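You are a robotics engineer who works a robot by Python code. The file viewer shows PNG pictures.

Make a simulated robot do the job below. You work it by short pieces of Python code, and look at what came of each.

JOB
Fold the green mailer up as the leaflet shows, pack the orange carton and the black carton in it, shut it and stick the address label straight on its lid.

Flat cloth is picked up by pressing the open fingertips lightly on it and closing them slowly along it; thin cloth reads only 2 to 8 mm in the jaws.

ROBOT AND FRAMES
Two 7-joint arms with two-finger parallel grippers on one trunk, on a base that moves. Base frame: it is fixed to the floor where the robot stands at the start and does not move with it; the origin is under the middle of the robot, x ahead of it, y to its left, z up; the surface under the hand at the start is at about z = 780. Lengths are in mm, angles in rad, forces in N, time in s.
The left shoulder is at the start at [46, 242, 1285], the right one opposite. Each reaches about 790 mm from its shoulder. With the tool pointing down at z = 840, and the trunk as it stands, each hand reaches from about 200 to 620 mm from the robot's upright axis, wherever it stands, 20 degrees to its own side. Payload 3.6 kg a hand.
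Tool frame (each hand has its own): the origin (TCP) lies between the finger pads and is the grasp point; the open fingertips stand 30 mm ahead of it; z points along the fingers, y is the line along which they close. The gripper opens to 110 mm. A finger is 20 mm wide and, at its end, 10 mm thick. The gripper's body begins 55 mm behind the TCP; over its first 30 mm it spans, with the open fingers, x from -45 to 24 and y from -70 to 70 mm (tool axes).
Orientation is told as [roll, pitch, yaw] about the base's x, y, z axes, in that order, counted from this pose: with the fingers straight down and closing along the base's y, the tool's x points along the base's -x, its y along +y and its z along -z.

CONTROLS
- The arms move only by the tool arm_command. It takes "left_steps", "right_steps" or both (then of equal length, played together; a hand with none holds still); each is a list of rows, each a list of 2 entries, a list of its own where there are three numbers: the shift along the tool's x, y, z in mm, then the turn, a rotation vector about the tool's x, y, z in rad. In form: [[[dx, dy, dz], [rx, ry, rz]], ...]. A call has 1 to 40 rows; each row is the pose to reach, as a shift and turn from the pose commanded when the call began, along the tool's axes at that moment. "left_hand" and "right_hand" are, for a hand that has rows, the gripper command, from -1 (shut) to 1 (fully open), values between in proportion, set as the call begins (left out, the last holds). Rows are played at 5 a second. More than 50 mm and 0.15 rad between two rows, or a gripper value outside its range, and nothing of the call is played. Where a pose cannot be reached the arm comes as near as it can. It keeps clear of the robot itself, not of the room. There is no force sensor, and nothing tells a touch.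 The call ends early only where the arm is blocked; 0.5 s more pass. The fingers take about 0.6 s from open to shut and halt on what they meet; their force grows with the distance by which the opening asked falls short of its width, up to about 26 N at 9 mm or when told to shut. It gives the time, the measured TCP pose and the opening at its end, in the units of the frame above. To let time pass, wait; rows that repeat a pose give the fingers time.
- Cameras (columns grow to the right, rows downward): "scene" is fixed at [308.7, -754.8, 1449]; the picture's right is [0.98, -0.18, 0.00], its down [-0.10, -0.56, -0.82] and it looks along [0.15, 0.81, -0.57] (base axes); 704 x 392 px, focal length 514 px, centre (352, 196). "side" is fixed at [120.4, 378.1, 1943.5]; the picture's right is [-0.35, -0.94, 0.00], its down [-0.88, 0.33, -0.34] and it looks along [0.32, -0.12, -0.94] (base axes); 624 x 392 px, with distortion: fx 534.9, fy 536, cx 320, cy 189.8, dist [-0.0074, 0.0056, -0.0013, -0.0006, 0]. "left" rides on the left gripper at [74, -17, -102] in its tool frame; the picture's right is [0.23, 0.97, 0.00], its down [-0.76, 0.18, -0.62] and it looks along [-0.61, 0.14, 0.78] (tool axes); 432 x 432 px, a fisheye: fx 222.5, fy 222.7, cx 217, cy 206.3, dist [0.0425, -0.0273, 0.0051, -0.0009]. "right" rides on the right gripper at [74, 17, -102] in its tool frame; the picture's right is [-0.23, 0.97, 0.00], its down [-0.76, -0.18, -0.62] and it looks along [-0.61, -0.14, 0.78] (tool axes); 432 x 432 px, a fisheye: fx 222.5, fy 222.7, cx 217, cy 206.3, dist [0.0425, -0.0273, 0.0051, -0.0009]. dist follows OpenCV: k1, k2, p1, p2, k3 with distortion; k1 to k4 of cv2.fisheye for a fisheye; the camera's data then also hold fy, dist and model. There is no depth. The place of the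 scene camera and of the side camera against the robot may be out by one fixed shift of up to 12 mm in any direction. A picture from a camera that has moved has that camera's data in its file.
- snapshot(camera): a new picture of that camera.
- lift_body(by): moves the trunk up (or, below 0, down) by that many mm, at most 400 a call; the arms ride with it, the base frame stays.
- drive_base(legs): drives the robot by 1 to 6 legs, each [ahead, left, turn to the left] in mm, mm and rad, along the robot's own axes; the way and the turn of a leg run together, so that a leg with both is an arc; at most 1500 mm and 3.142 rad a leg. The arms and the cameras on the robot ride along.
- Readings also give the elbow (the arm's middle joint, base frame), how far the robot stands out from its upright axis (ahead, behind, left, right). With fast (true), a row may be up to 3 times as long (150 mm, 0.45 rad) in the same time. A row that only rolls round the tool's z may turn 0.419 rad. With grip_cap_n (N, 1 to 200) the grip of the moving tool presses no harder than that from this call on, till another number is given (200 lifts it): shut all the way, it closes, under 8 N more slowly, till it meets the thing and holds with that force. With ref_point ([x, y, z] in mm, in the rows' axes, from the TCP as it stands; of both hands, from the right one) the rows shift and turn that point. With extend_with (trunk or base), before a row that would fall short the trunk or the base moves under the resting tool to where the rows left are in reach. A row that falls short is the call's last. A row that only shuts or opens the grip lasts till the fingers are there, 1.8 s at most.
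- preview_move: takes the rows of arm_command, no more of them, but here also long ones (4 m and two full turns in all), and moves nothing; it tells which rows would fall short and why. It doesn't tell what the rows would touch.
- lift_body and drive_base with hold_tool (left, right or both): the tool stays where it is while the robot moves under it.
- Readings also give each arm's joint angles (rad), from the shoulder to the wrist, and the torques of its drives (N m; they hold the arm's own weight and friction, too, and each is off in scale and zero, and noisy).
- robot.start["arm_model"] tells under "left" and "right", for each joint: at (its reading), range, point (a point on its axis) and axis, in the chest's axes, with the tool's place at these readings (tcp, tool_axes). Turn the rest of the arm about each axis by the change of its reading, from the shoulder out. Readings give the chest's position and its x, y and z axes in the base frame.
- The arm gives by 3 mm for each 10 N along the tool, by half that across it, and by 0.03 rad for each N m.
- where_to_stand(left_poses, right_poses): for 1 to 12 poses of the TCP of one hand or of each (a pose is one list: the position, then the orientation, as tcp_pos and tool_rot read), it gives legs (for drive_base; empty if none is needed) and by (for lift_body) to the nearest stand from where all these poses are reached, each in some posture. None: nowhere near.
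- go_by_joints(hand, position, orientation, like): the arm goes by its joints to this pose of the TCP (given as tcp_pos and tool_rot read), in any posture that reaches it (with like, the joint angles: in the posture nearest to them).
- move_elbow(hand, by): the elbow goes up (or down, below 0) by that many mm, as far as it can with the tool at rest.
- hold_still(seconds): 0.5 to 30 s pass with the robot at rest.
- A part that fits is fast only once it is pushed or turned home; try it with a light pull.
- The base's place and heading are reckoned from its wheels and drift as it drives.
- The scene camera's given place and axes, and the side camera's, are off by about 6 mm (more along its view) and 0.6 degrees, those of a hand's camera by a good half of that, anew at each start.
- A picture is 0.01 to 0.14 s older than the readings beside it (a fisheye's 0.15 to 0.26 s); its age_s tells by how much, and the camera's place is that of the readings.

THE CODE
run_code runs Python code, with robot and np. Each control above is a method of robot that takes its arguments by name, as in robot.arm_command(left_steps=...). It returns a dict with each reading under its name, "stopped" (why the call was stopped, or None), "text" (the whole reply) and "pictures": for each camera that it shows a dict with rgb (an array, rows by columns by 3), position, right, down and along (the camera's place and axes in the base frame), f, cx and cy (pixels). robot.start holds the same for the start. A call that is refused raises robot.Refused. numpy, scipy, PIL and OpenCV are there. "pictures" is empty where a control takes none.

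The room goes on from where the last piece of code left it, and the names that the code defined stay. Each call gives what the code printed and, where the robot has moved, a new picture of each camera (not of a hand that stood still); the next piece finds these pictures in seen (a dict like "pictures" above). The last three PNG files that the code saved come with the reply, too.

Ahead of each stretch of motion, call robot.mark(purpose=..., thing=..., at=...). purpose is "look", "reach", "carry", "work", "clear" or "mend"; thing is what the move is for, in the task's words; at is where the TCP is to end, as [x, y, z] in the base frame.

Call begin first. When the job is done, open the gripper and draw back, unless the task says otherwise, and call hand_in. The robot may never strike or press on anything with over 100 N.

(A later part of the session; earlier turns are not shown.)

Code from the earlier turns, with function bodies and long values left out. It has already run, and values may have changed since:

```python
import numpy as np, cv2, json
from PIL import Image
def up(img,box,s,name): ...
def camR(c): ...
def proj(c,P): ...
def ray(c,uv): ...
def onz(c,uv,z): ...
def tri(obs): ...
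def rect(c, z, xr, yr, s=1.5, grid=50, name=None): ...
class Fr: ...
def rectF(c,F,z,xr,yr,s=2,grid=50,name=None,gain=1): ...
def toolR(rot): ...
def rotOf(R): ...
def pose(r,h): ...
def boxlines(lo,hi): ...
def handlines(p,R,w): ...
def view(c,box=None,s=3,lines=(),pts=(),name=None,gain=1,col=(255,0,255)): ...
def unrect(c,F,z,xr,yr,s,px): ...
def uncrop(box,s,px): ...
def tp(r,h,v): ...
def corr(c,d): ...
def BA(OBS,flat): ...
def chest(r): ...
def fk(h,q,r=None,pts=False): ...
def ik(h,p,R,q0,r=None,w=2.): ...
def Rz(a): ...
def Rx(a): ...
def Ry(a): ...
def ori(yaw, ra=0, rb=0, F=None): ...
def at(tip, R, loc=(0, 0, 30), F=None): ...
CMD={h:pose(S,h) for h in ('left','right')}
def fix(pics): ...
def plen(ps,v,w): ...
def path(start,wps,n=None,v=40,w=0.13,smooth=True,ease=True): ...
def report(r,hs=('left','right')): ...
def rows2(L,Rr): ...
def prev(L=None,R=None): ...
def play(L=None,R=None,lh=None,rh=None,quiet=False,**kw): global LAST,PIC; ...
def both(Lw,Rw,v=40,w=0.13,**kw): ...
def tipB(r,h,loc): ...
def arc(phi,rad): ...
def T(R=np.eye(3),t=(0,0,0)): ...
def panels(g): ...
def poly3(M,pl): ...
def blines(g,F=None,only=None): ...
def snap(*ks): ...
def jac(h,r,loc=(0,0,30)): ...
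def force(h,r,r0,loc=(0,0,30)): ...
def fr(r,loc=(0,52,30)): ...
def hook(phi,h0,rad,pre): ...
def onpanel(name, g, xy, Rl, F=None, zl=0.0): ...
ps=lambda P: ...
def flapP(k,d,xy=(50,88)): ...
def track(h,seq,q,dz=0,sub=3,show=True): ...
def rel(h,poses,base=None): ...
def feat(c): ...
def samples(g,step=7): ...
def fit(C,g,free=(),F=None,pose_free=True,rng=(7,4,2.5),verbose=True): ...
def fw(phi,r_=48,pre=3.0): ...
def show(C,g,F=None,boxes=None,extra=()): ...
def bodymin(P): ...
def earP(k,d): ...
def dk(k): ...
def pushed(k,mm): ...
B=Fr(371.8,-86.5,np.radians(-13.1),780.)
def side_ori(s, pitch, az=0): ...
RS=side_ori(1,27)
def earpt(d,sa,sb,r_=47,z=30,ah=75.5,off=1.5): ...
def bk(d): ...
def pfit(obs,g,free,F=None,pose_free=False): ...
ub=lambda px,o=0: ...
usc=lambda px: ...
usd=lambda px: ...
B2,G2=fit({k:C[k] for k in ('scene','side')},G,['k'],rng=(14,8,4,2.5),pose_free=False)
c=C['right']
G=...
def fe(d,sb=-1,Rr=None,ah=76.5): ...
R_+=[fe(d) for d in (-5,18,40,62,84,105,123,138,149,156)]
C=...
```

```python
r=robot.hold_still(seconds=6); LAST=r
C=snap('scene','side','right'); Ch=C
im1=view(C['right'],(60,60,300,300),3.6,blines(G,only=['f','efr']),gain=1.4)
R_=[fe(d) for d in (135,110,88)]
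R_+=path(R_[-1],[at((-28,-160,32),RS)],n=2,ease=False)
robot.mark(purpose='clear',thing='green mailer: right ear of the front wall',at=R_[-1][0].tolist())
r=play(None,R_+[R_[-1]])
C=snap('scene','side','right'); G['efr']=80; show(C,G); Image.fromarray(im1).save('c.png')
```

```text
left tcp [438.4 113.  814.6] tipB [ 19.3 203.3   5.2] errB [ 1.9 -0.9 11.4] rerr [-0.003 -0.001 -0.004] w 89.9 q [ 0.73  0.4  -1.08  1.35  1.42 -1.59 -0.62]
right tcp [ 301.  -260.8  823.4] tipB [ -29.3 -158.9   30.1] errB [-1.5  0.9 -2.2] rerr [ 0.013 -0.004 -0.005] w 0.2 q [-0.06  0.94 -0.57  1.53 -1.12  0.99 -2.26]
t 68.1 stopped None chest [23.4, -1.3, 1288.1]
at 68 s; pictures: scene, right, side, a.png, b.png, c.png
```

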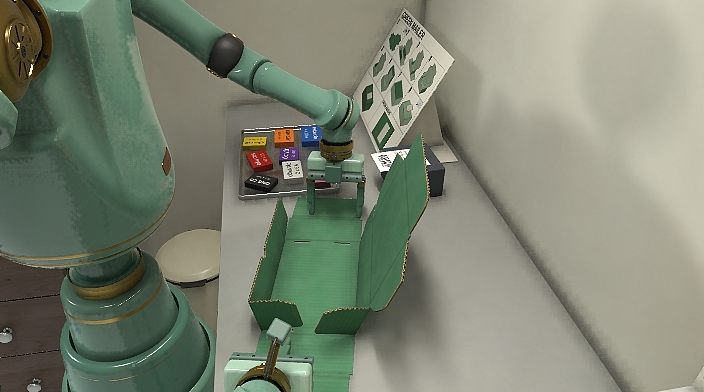

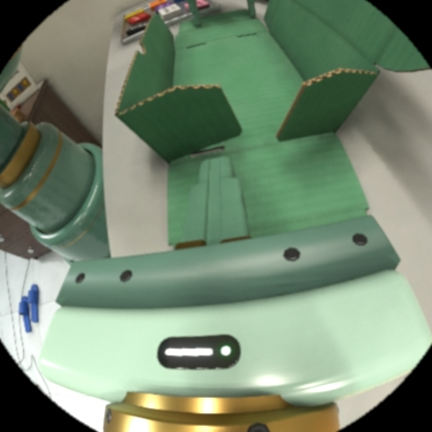

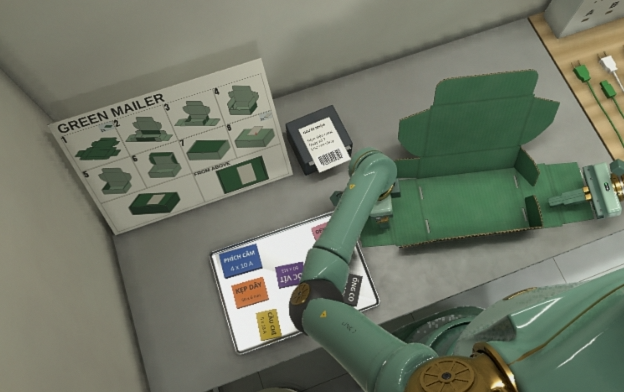

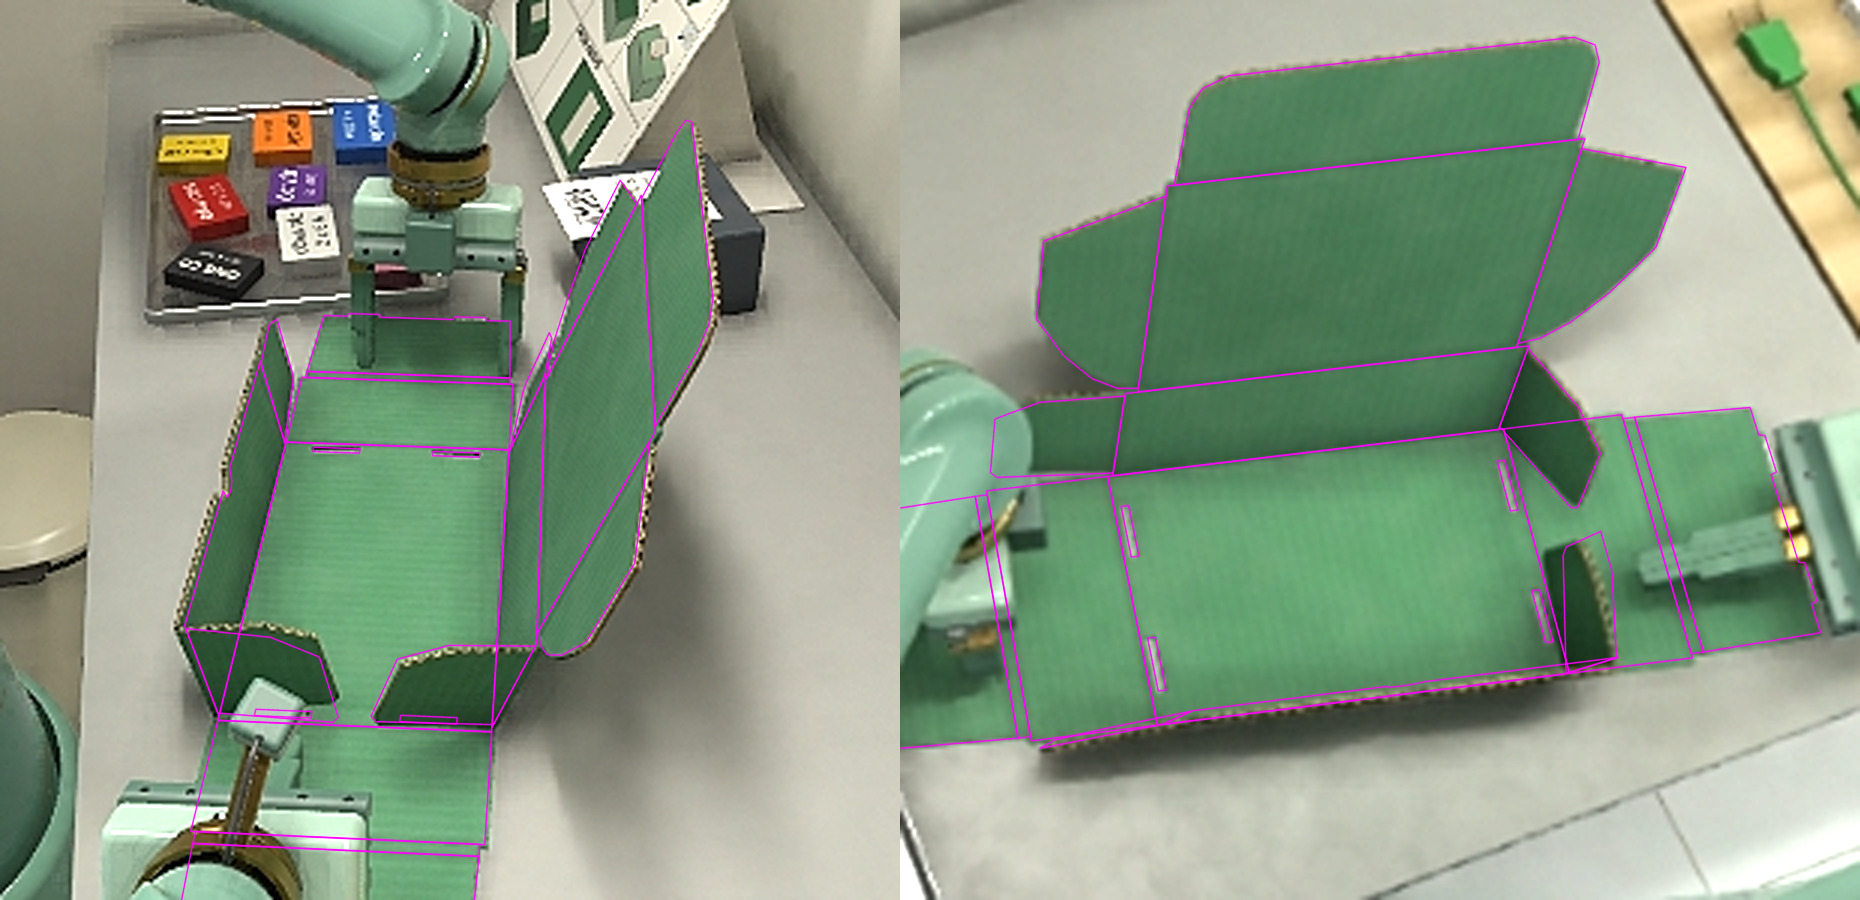

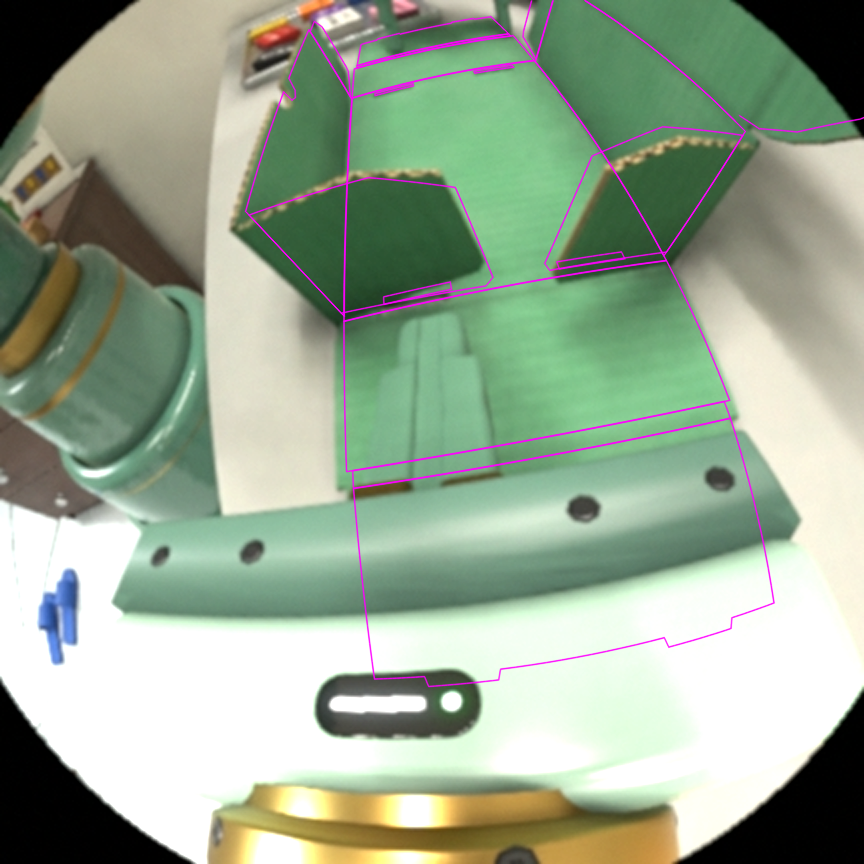

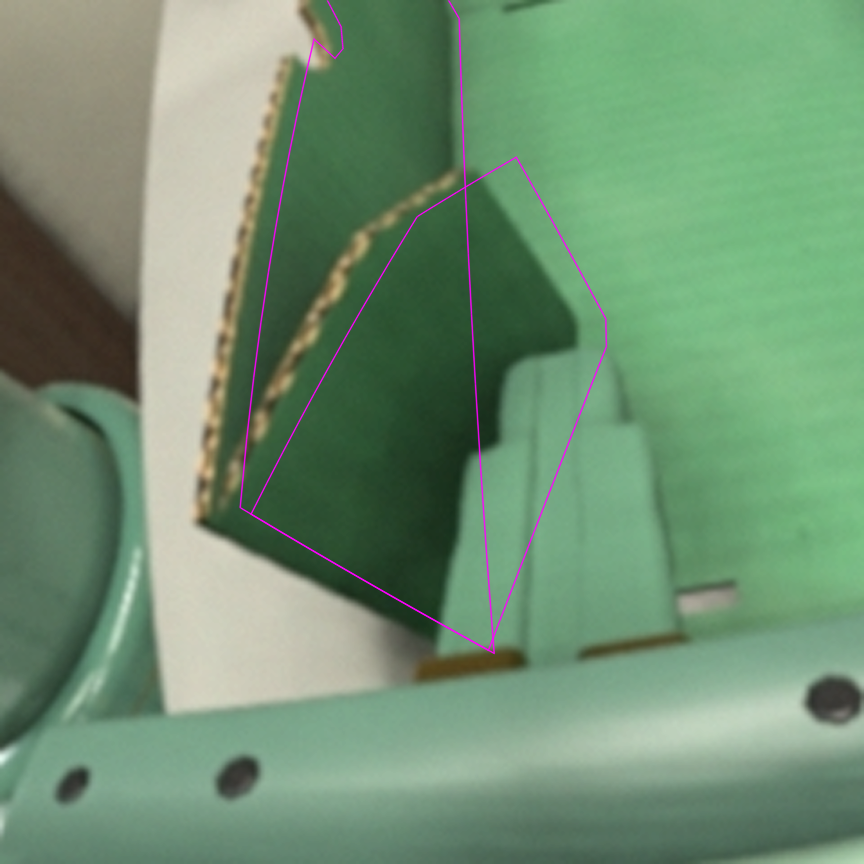

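```python
C=snap('scene','side','right')
G['efr']=91
B2,G=fit({k:C[k] for k in ('scene','side')},G,['f','k','efl','ekl'],pose_free=True)
_,G=pfit([(C['scene'],'efr',(71,-53.5),usc((316,636))),(C['side'],'efr',(71,-53.5),usd((1580,540))),(C['side'],'efr',(71,-7),usd((1546,552))),(C['scene'],'efr',(0,-68.5),usc((181,628)))],G,['f','efr'])
print(G); show(C,G)
```

```text
fit [371.5 -89.4] -13.13 shift [ 0.3 -2.9] {'f': np.float64(78.0), 'k': np.float64(71.2), 'efl': np.float64(-3.2), 'ekl': np.float64(-8.1)} rms 0.8 {'f': 38, 'k': 8, 'efr': 9, 'efl': 13, 'ekl': 4, 'ekr': 12, 'il': 8, 'lid': 1, 'tuck': 39, 'dl': 13, 'dr': 20, 'base': 2, 'ir': 4}
[371.8 -86.5] -13.1 {'f': 78.2, 'efr': 90.0} [ 0.6 -0.6  0.3 -1.2  0.1 -1.3 -0.6  0.2]
{'f': np.float64(78.24322769948992), 'efr': np.float64(90.01210330429244), 'efl': np.float64(-3.2495754649138386), 'k': np.float64(71.18354331775838), 'ekr': np.float64(73.82926151222223), 'lid': np.float64(-1.9041570999881285), 'ekl': np.float64(-8.10692591410316)}
at 68 s; pictures: a.png, b.png
```

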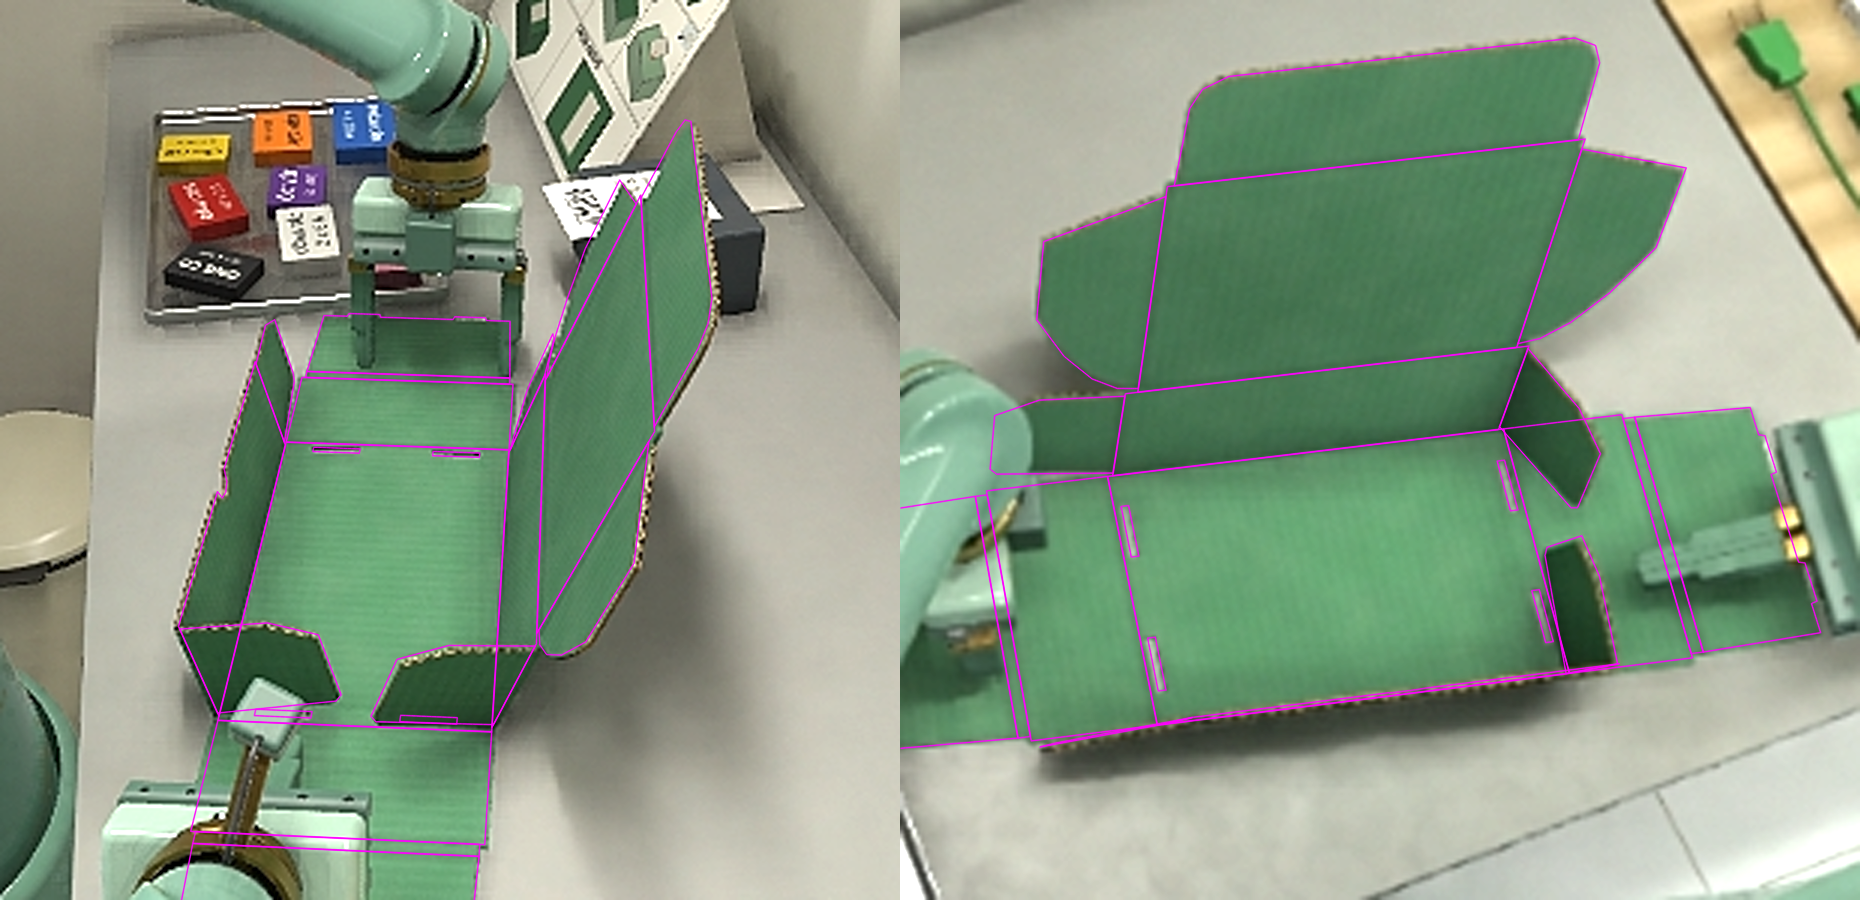

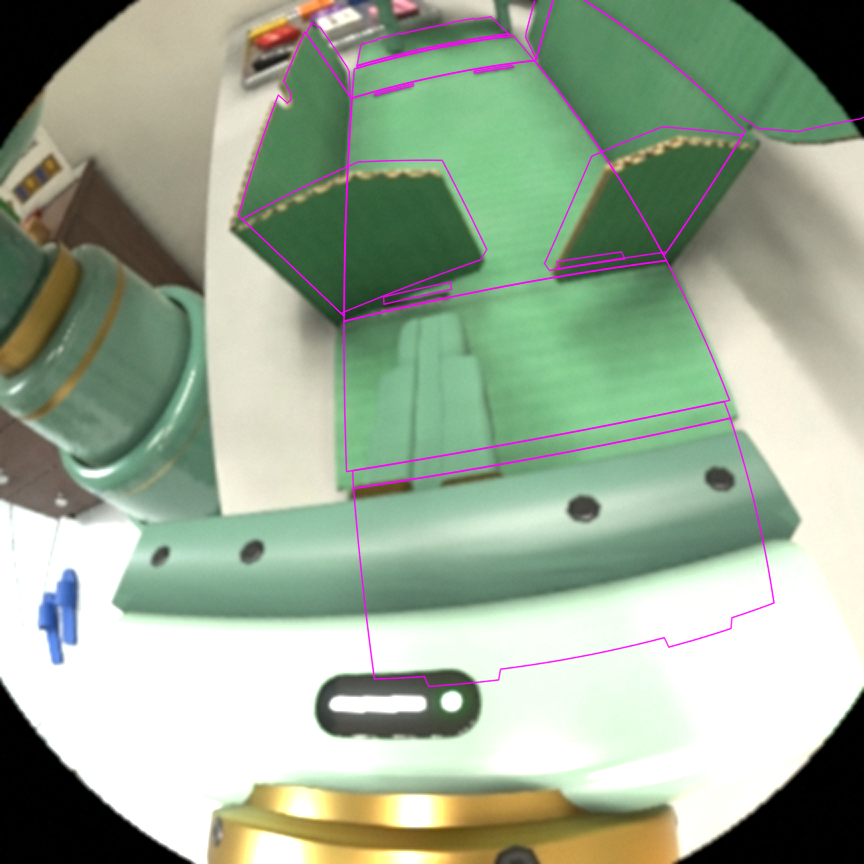

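```python
def holdP(name,wall,k,d,x,lean,y=1.0,dz=0):
    # fingers down along the ear, tip at ear point (x,y), camera to the front, wrist leaning towards the ear's tip
    M=panels({wall:k,name:d})[name][0]; s=np.sign(panels({})[name][1][3][1])
    ex,ey=M[:3,0],M[:3,1]*s; c,sn=np.cos(np.radians(lean)),np.sin(np.radians(lean))
    z=-(ey*c+ex*sn); xa=ex*c-ey*sn
    if xa[0]>0: xa=-xa
    R=B.R@np.stack([xa,np.cross(z,xa),z],1)
    return at((M@[x,s*y,0,1])[:3]+[0,0,dz],R)
Pg=holdP('efr','f',78.2,90,44,5); Pu=holdP('efr','f',90,90,44,5)
print(B.l(Pg[0]),B.l(Pu[0]),B.R.T@Pg[1])
Pa=(Pg[0]-Pg[1][:,2]*78,Pg[1])
wp=[at((-34,-160,70),B.R@Rz(-0)@B.R.T@side_ori(1,52)@Rz(-25)),at((-48,-135,100),ori(-32,ra=10,rb=-4)),Pa,Pg]
for P in wp: print(B.l(P[0]).round(0),(B.R.T@P[1][:,0]).round(2),(B.R.T@P[1][:,2]).round(2))
R_=path(CMD['right'],wp); print(len(R_))
prev(None,R_+[Pu])
```

```text
[ -35.186 -114.5     41.566] [ -27.885 -114.5     32.686] [[-0.993  0.     0.118]
 [ 0.     1.    -0.   ]
 [-0.118 -0.    -0.993]]
[ -34. -178.   94.] [-0.42  0.71  0.56] [-0.    0.62 -0.79]
[ -50. -140.  129.] [-0.85  0.52  0.03] [ 0.07  0.17 -0.98]
[ -44. -114.  119.] [-0.99  0.   -0.12] [ 0.12 -0.   -0.99]
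[ -35. -115.   42.] [-0.99  0.   -0.12] [ 0.12 -0.   -0.99]
20
preview: every row is in reach
at 68 s; pictures: scene, side
```

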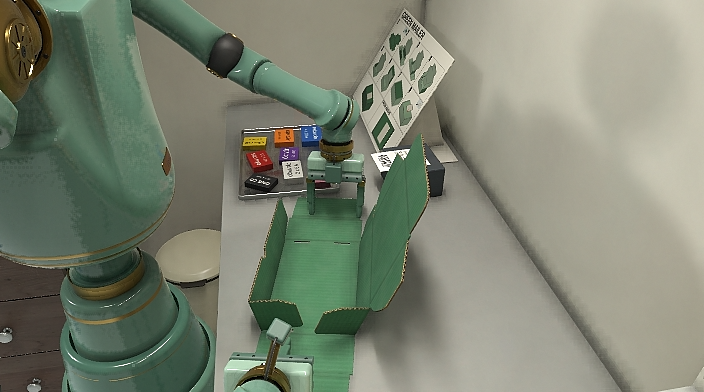

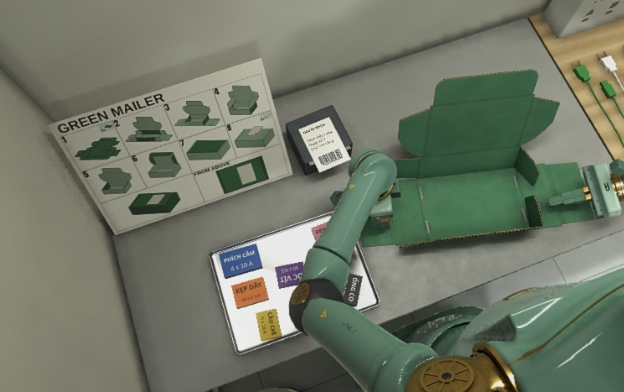

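```python
robot.mark(purpose='reach',thing='green mailer: right ear of the front wall, to hold it',at=Pg[0].tolist())
r=play(None,R_,rh=30)
r=play(None,[Pg],rh=0)
C=snap('scene','side'); show(C,G)
```

```text
left tcp [438.4 113.  814.6] tipB [ 19.3 203.3   5.2] errB [ 1.9 -0.9 11.4] rerr [-0.003 -0.001 -0.004] w 89.9 q [ 0.74  0.4  -1.08  1.36  1.42 -1.59 -0.61]
right tcp [ 309.8 -188.3  819.9] tipB [ -33.8 -112.8   10.1] errB [-2.1  1.3 -1.7] rerr [ 0.014  0.001 -0.001] w 29.8 q [ 1.    0.78 -1.83  2.   -2.86  1.4  -1.82]
t 72.6 stopped None chest [24.5, -0.5, 1287.4]
left tcp [438.4 113.  814.6] tipB [ 19.3 203.3   5.2] errB [ 1.9 -0.9 11.4] rerr [-0.003 -0.001 -0.004] w 89.9 q [ 0.74  0.4  -1.08  1.36  1.42 -1.59 -0.61]
right tcp [ 309.1 -189.5  820.5] tipB [ -34.1 -114.3   10.7] errB [-2.5 -0.  -1.1] rerr [ 0.007 -0.003 -0.001] w 2.5 q [ 1.01  0.78 -1.83  2.   -2.86  1.41 -1.82]
t 73.1 stopped None chest [24.4, -0.9, 1287.4]
at 73 s; pictures: scene, right, side, a.png
```

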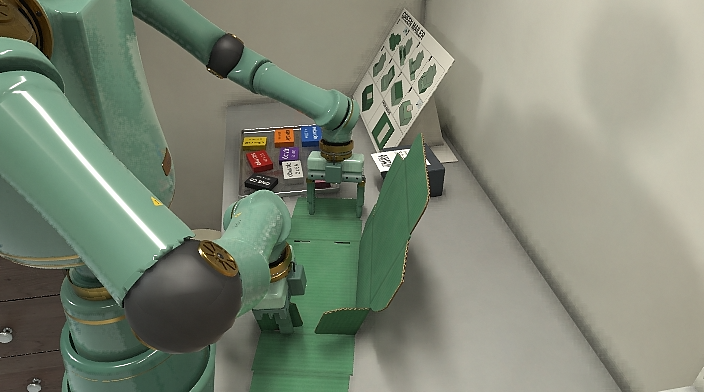

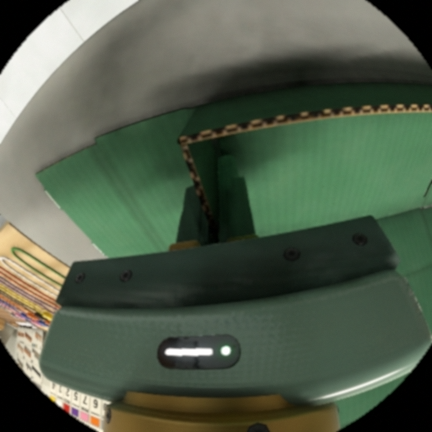

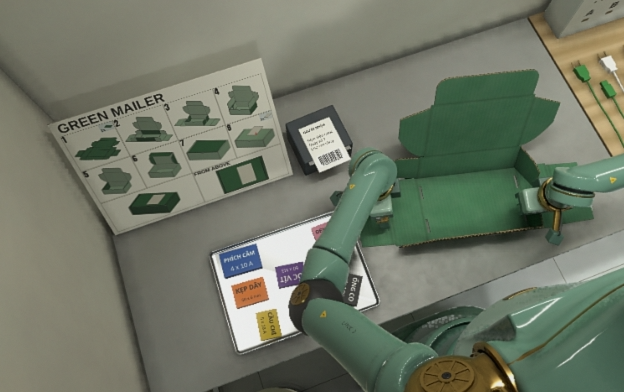

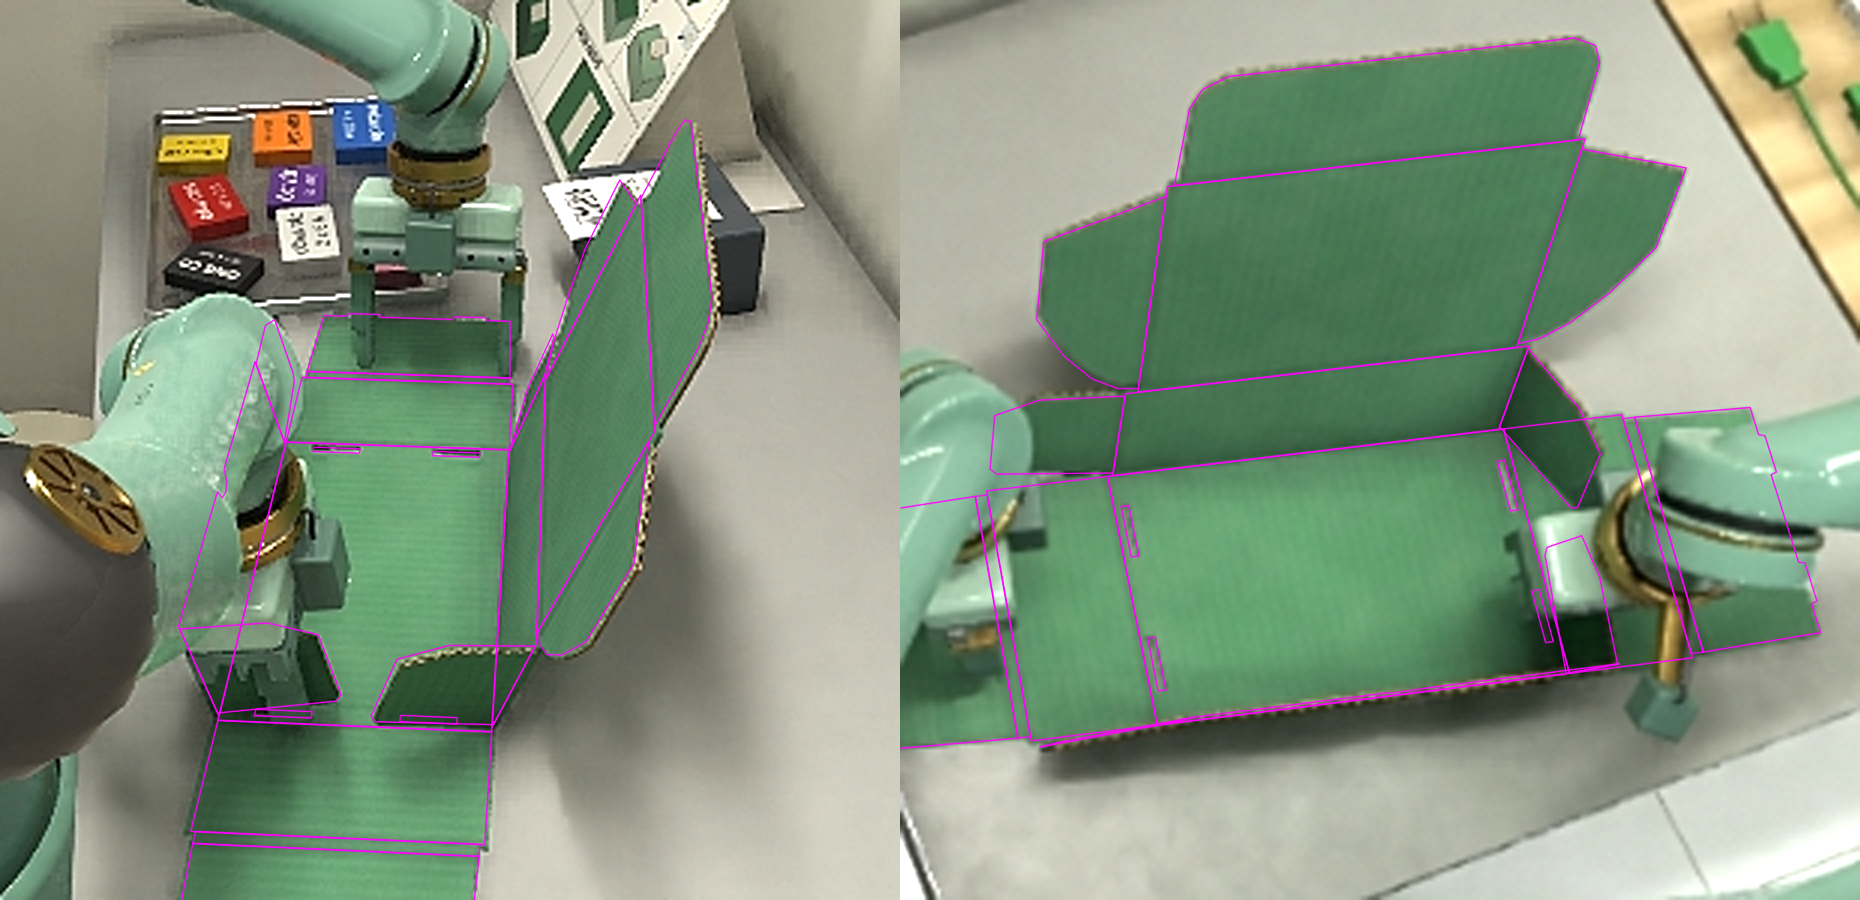

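```python
robot.mark(purpose='work',thing='green mailer: front wall, held upright',at=Pu[0].tolist())
Pu=holdP('efr','f',90.5,90,44,5,dz=0.3)
R1=path(CMD['right'],[holdP('efr','f',84,90,44,5),Pu],n=3)
pl,Rl=CMD['left']
L1=[CMD['left']]*2+[(pl+[0,0,18],Rl)]
B=Fr(*B.w([0,-15,0])[:2],B.h,780.)
Pu=holdP('efr','f',90.5,90,44,5,dz=0.3); Pp=holdP('efr','f',90.5,90,44,5,dz=-8)
R1+=[R1[-1]]+path(R1[-1],[Pu],n=3)+path(Pu,[Pp],n=2)
RLs=ori(-90,ra=-45)
def bl(d,ah=80): return at(earpt(d,1,1,ah=ah),RLs,(-10,38+np.interp(d,[80,105],[0,8]),30))
L1+=path(L1[-1],[at((45,222,34),ori(-90,ra=-28)),at((112,205,36),RLs,(-10,38,30)),at((106,168,30),RLs,(-10,38,30))],v=30)
print(len(L1),len(R1))
for P in L1[-5:]:
    p,R=P; print('cam',(p+R@[74,-17,-102]).round(0),'corners',[(p+R@[x,56,z]).round(0) for x in (24,) for z in (-55,-105)])
if prev(L1+[bl(d) for d in (0,40,90,130,160)],R1):
    r=play(L1[:4],R1[:4])
    robot.mark(purpose='reach',thing='green mailer: left ear of the back wall',at=L1[-1][0].tolist())
    r=play(L1[4:],R1[4:],lh=76)
    C=snap('scene','side','left'); G['f']=90; B2,G2=fit({k:C[k] for k in ('scene','side')},G,['f','k']); show(C,G2,B2)
```

```text
10 9
cam [479. 235. 891.] corners [array([535., 153., 876.]), array([541., 177., 919.])]
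cam [495. 237. 873.] corners [array([551., 154., 866.]), array([557., 183., 906.])]
cam [505. 235. 853.] corners [array([560., 152., 854.]), array([568., 185., 890.])]
cam [499. 216. 846.] corners [array([554., 133., 848.]), array([562., 167., 884.])]
cam [491. 200. 844.] corners [array([546., 116., 846.]), array([554., 151., 881.])]
preview: every row is in reach
left tcp [445.7 116.1 828.7] tipB [ 25.8 220.4  20. ] errB [ 0.4 -0.6 -1.4] rerr [-0.007 -0.002  0.001] w 89.4 q [ 0.74  0.43 -1.04  1.37  1.51 -1.58 -0.66]
right tcp [ 319.6 -190.   814.9] tipB [-29.4 -97.3   5. ] errB [0.2 1.9 2.3] rerr [ 0.011 -0.027 -0.007] w 2.5 q [ 1.03  0.76 -1.78  1.87 -2.54  1.34 -2.01]
t 75.0 stopped None chest [25.9, -0.2, 1288.5]
left tcp [479.7  73.4 823.5] tipB [ 68.9 173.9  22.4] errB [ 0.9 -1.1 -0.6] rerr [-0.005 -0.002  0.002] w 75.6 q [ 0.74  0.24 -0.8   0.86  1.9  -1.49 -1.22]
right tcp [ 318.  -201.8  812.4] tipB [ -28.1 -109.     2.5] errB [1.4 5.  8.1] rerr [ 0.017 -0.034  0.007] w 2.5 q [ 1.03  0.79 -1.79  1.87 -2.54  1.31 -2.04]
t 77.2 stopped None chest [24.9, 1.0, 1286.9]
fit [370.  -96.8] -12.18 shift [0.6 4.6] {'f': np.float64(86.8), 'k': np.float64(70.5)} rms 0.82 {'base': 27, 'f': 38, 'k': 7, 'efr': 8, 'ekl': 4, 'ekr': 11, 'il': 6, 'lid': 2, 'tuck': 49, 'dl': 12, 'dr': 18, 'efl': 9, 'sl': 5, 'sr': 1, 'ir': 6}
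at 77 s; pictures: scene, right, left, side, a.png, b.png
```

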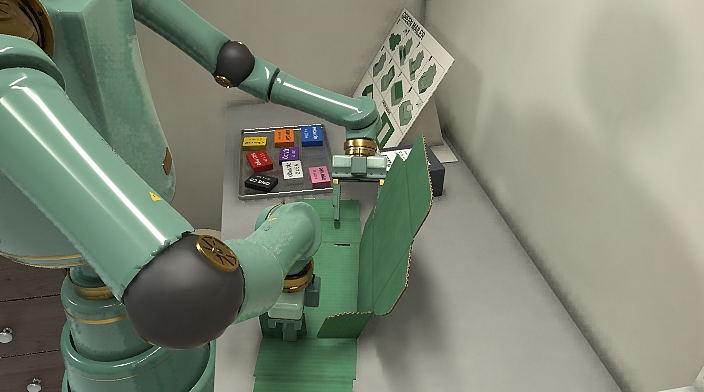

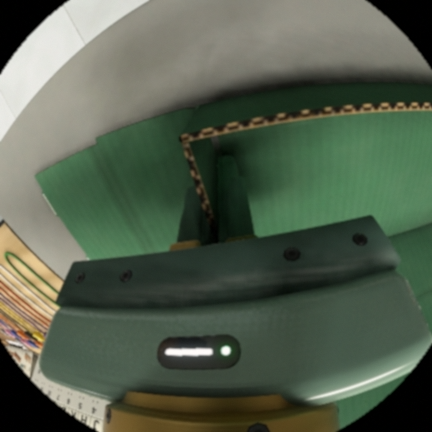

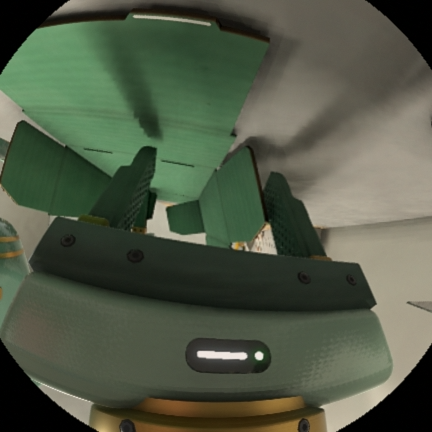

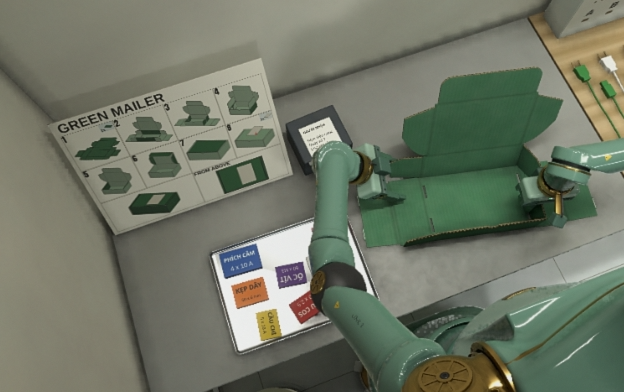

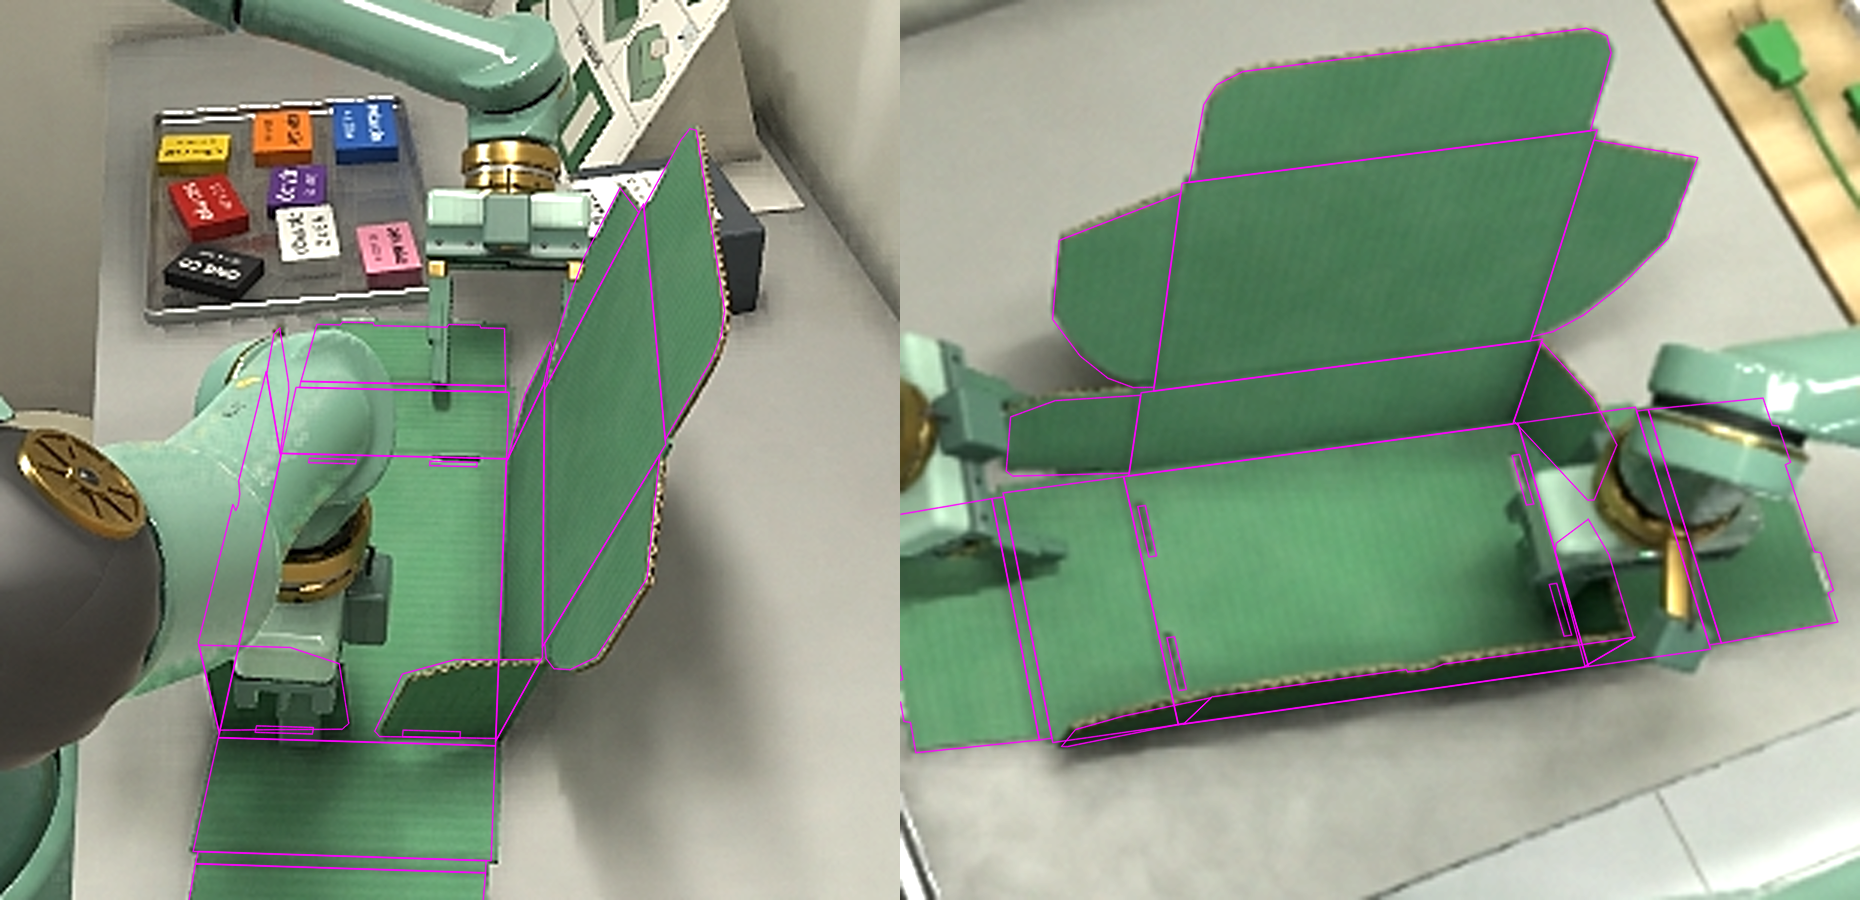

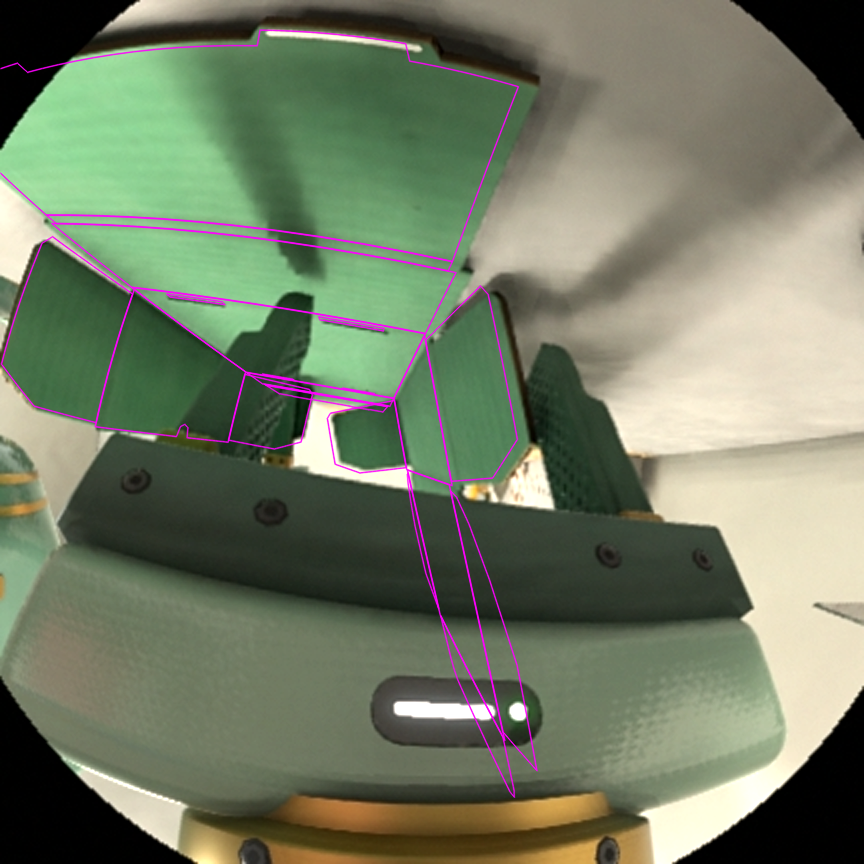

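```python
B=Fr(370.2,-96.3,B2.h,780.); G=G2; RLs=ori(-90,ra=-45)
L=[bl(d,83) for d in (-5,18,40,62,84,105,123,138,150,157)]
robot.mark(purpose='work',thing='green mailer: left ear of the back wall',at=L[-1][0].tolist())
if prev(L,None):
    r=play(L,None)
    r=robot.hold_still(seconds=1); LAST=r
    C=snap('scene','side','left'); G['ekl']=152; show(C,G)
```

```text
preview: every row is in reach
left tcp [409.9  -3.5 824.1] tipB [19.1 77.8 22.9] errB [ 2. -1. -0.] rerr [-0.003  0.006 -0.001] w 75.5 q [ 0.58  0.25 -0.89  1.23  1.7  -1.34 -0.95]
right tcp [ 318.  -201.8  812.4] tipB [ -30.6 -113.6    2.5] errB [1.4 5.  8.1] rerr [ 0.018 -0.034  0.01 ] w 2.5 q [ 1.02  0.79 -1.79  1.87 -2.54  1.31 -2.03]
t 79.5 stopped None chest [24.9, 1.0, 1286.9]
at 81 s; pictures: scene, left, side, a.png, b.png
```

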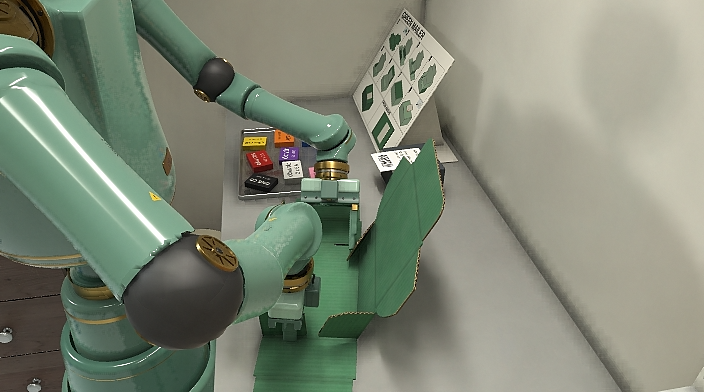

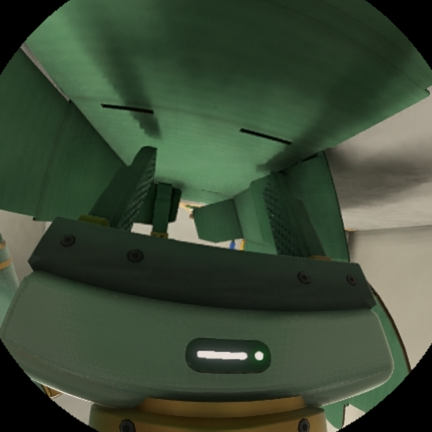

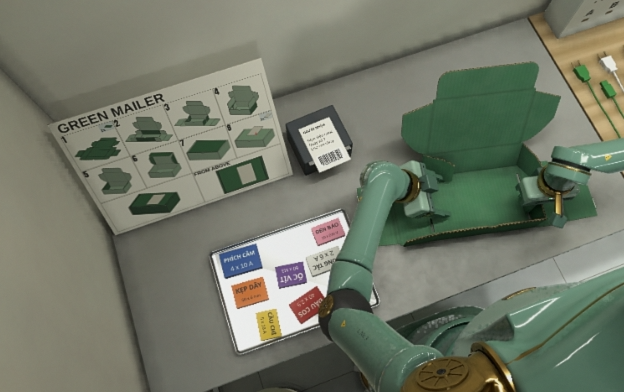

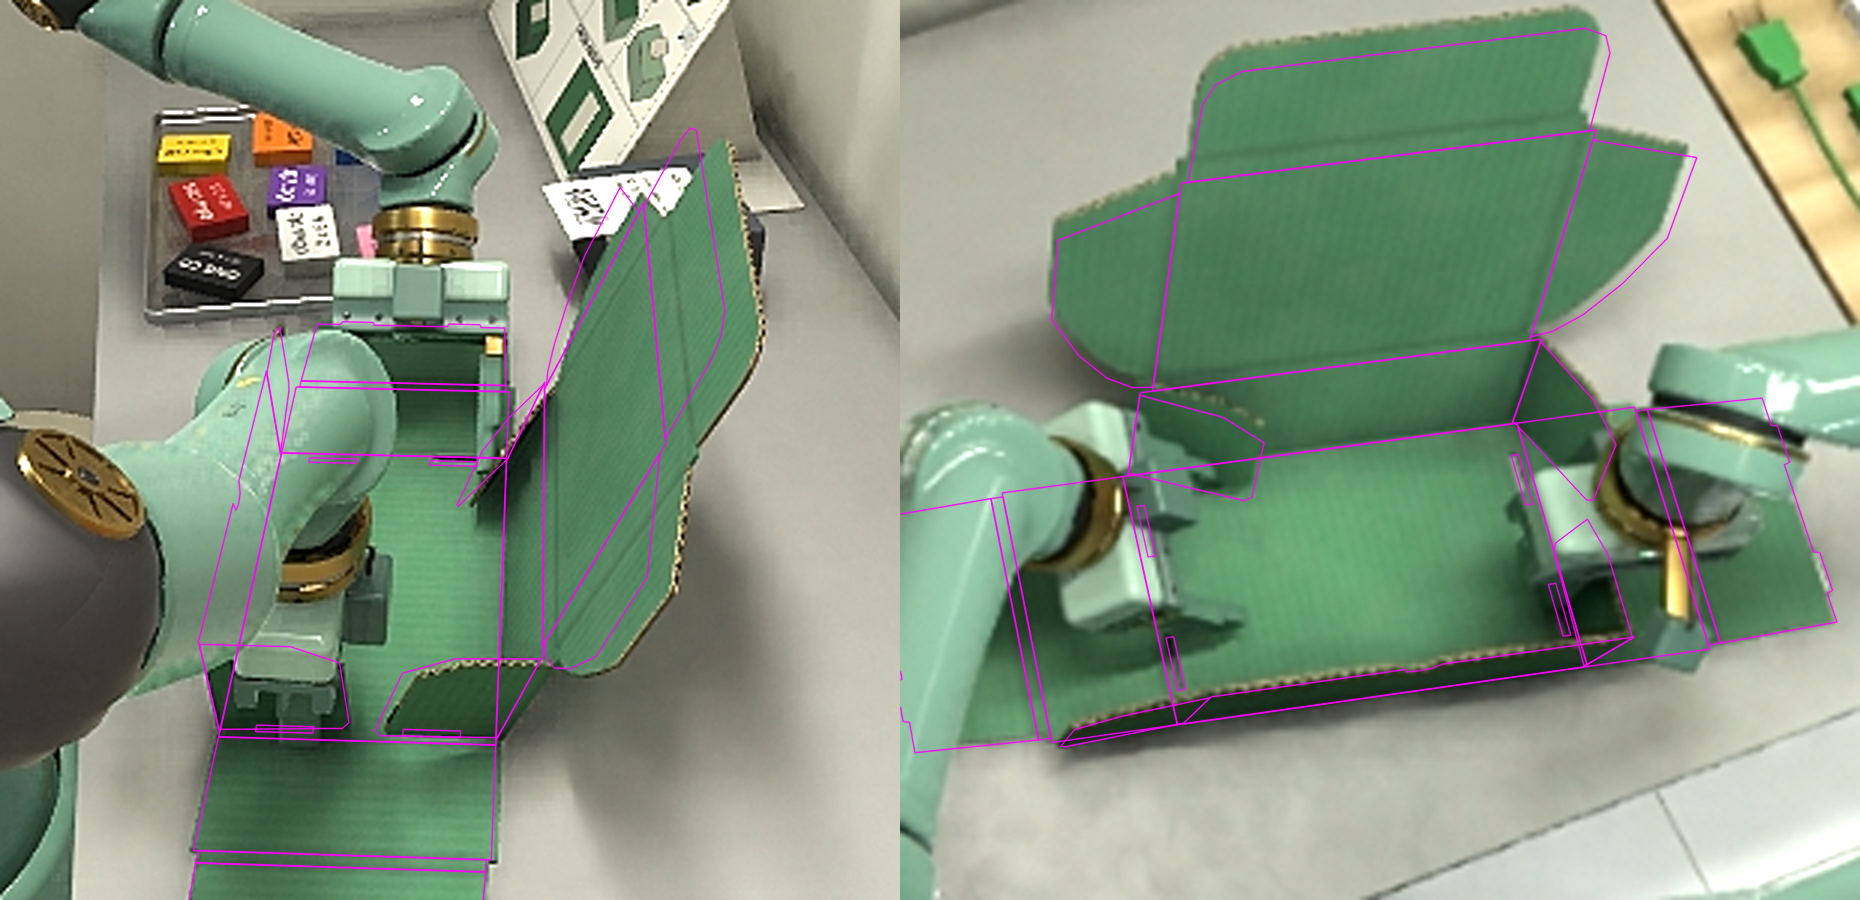

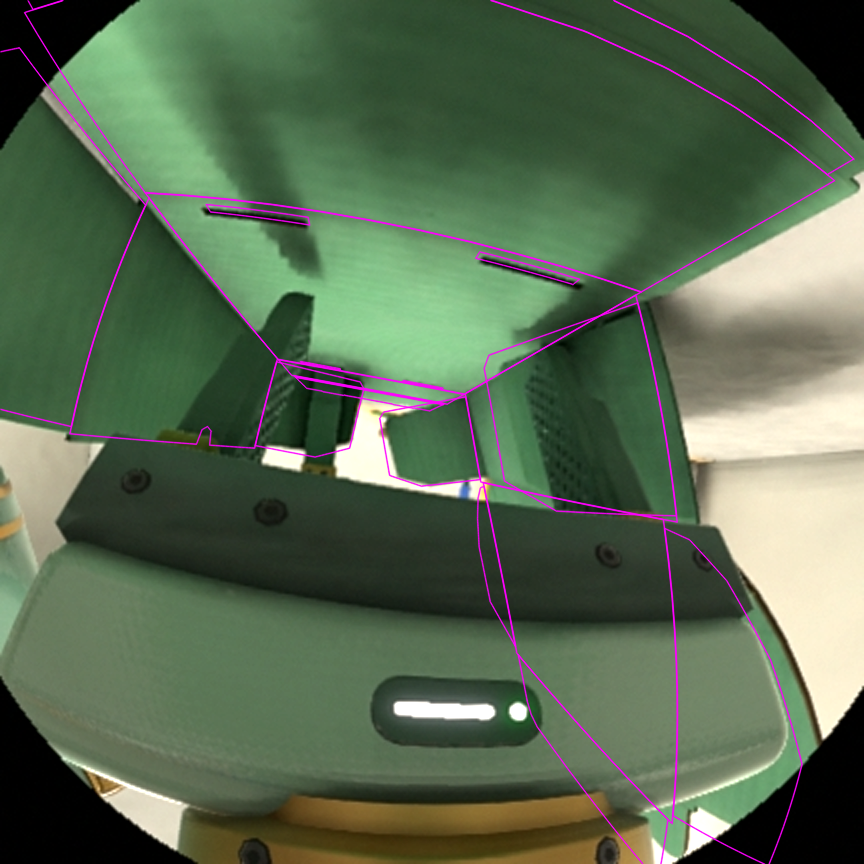

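```python
robot.hold_still(seconds=3.5)
L=[bl(d,83) for d in (135,110,88)]
L+=path(L[-1],[at((0,160,32),RLs)],n=2,ease=False)
robot.mark(purpose='clear',thing='green mailer: left ear of the back wall',at=L[-1][0].tolist())
play(L,None,quiet=True)
def fl(d): return at(earpt(d,-1,1,ah=76),RLs,(-10,np.interp(d,[75,105],[8,-8]),30))
L=path(CMD['left'],[at((-45,203,36),RLs),at((-88,205,32),RLs),at((-100,180,25),RLs)],v=34)
L+=[fl(d) for d in (-5,18,40,62,84,105,123,138,149,157)]
for P in L[2:8]:
    p,R=P; print('cam',(p+R@[74,-17,-102]).round(0),'tip',(p+R@[10,0,30]).round(0))
robot.mark(purpose='work',thing='green mailer: left ear of the front wall',at=L[-1][0].tolist())
if prev(L,None):
    r=play(L,None,lh=0)
    r=robot.hold_still(seconds=1); LAST=r
    C=snap('scene','side','left'); G.update(ekl=88,efl=153); B2,G2=fit({k:C[k] for k in ('scene','side')},G,['f','k']); show(C,G2,B2)
```

```text
cam [360. 266. 856.] tip [347. 127. 807.]
cam [333. 263. 851.] tip [320. 124. 802.]
cam [325. 247. 846.] tip [312. 108. 798.]
cam [332. 233. 844.] tip [320.  94. 796.]
cam [350. 228. 844.] tip [338.  89. 796.]
cam [364. 216. 844.] tip [351.  77. 796.]
preview: every row is in reach
left tcp [343.5  10.6 824.7] tipB [-48.7  77.6  23.6] errB [-0.4 -1.2  0.6] rerr [-0.004  0.001 -0.001] w 0.0 q [ 0.43  0.39 -0.92  1.53  1.6  -1.27 -0.84]
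right tcp [ 318.  -202.   812.5] tipB [ -30.6 -113.8    2.6] errB [1.5 4.8 8.2] rerr [ 0.018 -0.033  0.004] w 2.5 q [ 1.02  0.79 -1.78  1.87 -2.54  1.31 -2.03]
t 89.3 stopped None chest [25.0, 1.0, 1286.9]
fit [371.1 -95.1] -12.68 shift [0.6 1.4] {'f': np.float64(86.0), 'k': np.float64(66.6)} rms 0.91 {'base': 24, 'f': 32, 'k': 14, 'efr': 8, 'ekl': 14, 'ekr': 12, 'il': 6, 'sr': 7, 'lid': 3, 'tuck': 28, 'dl': 16, 'dr': 14, 'sl': 2, 'ir': 5}
at 90 s; pictures: scene, left, side, a.png, b.png
```

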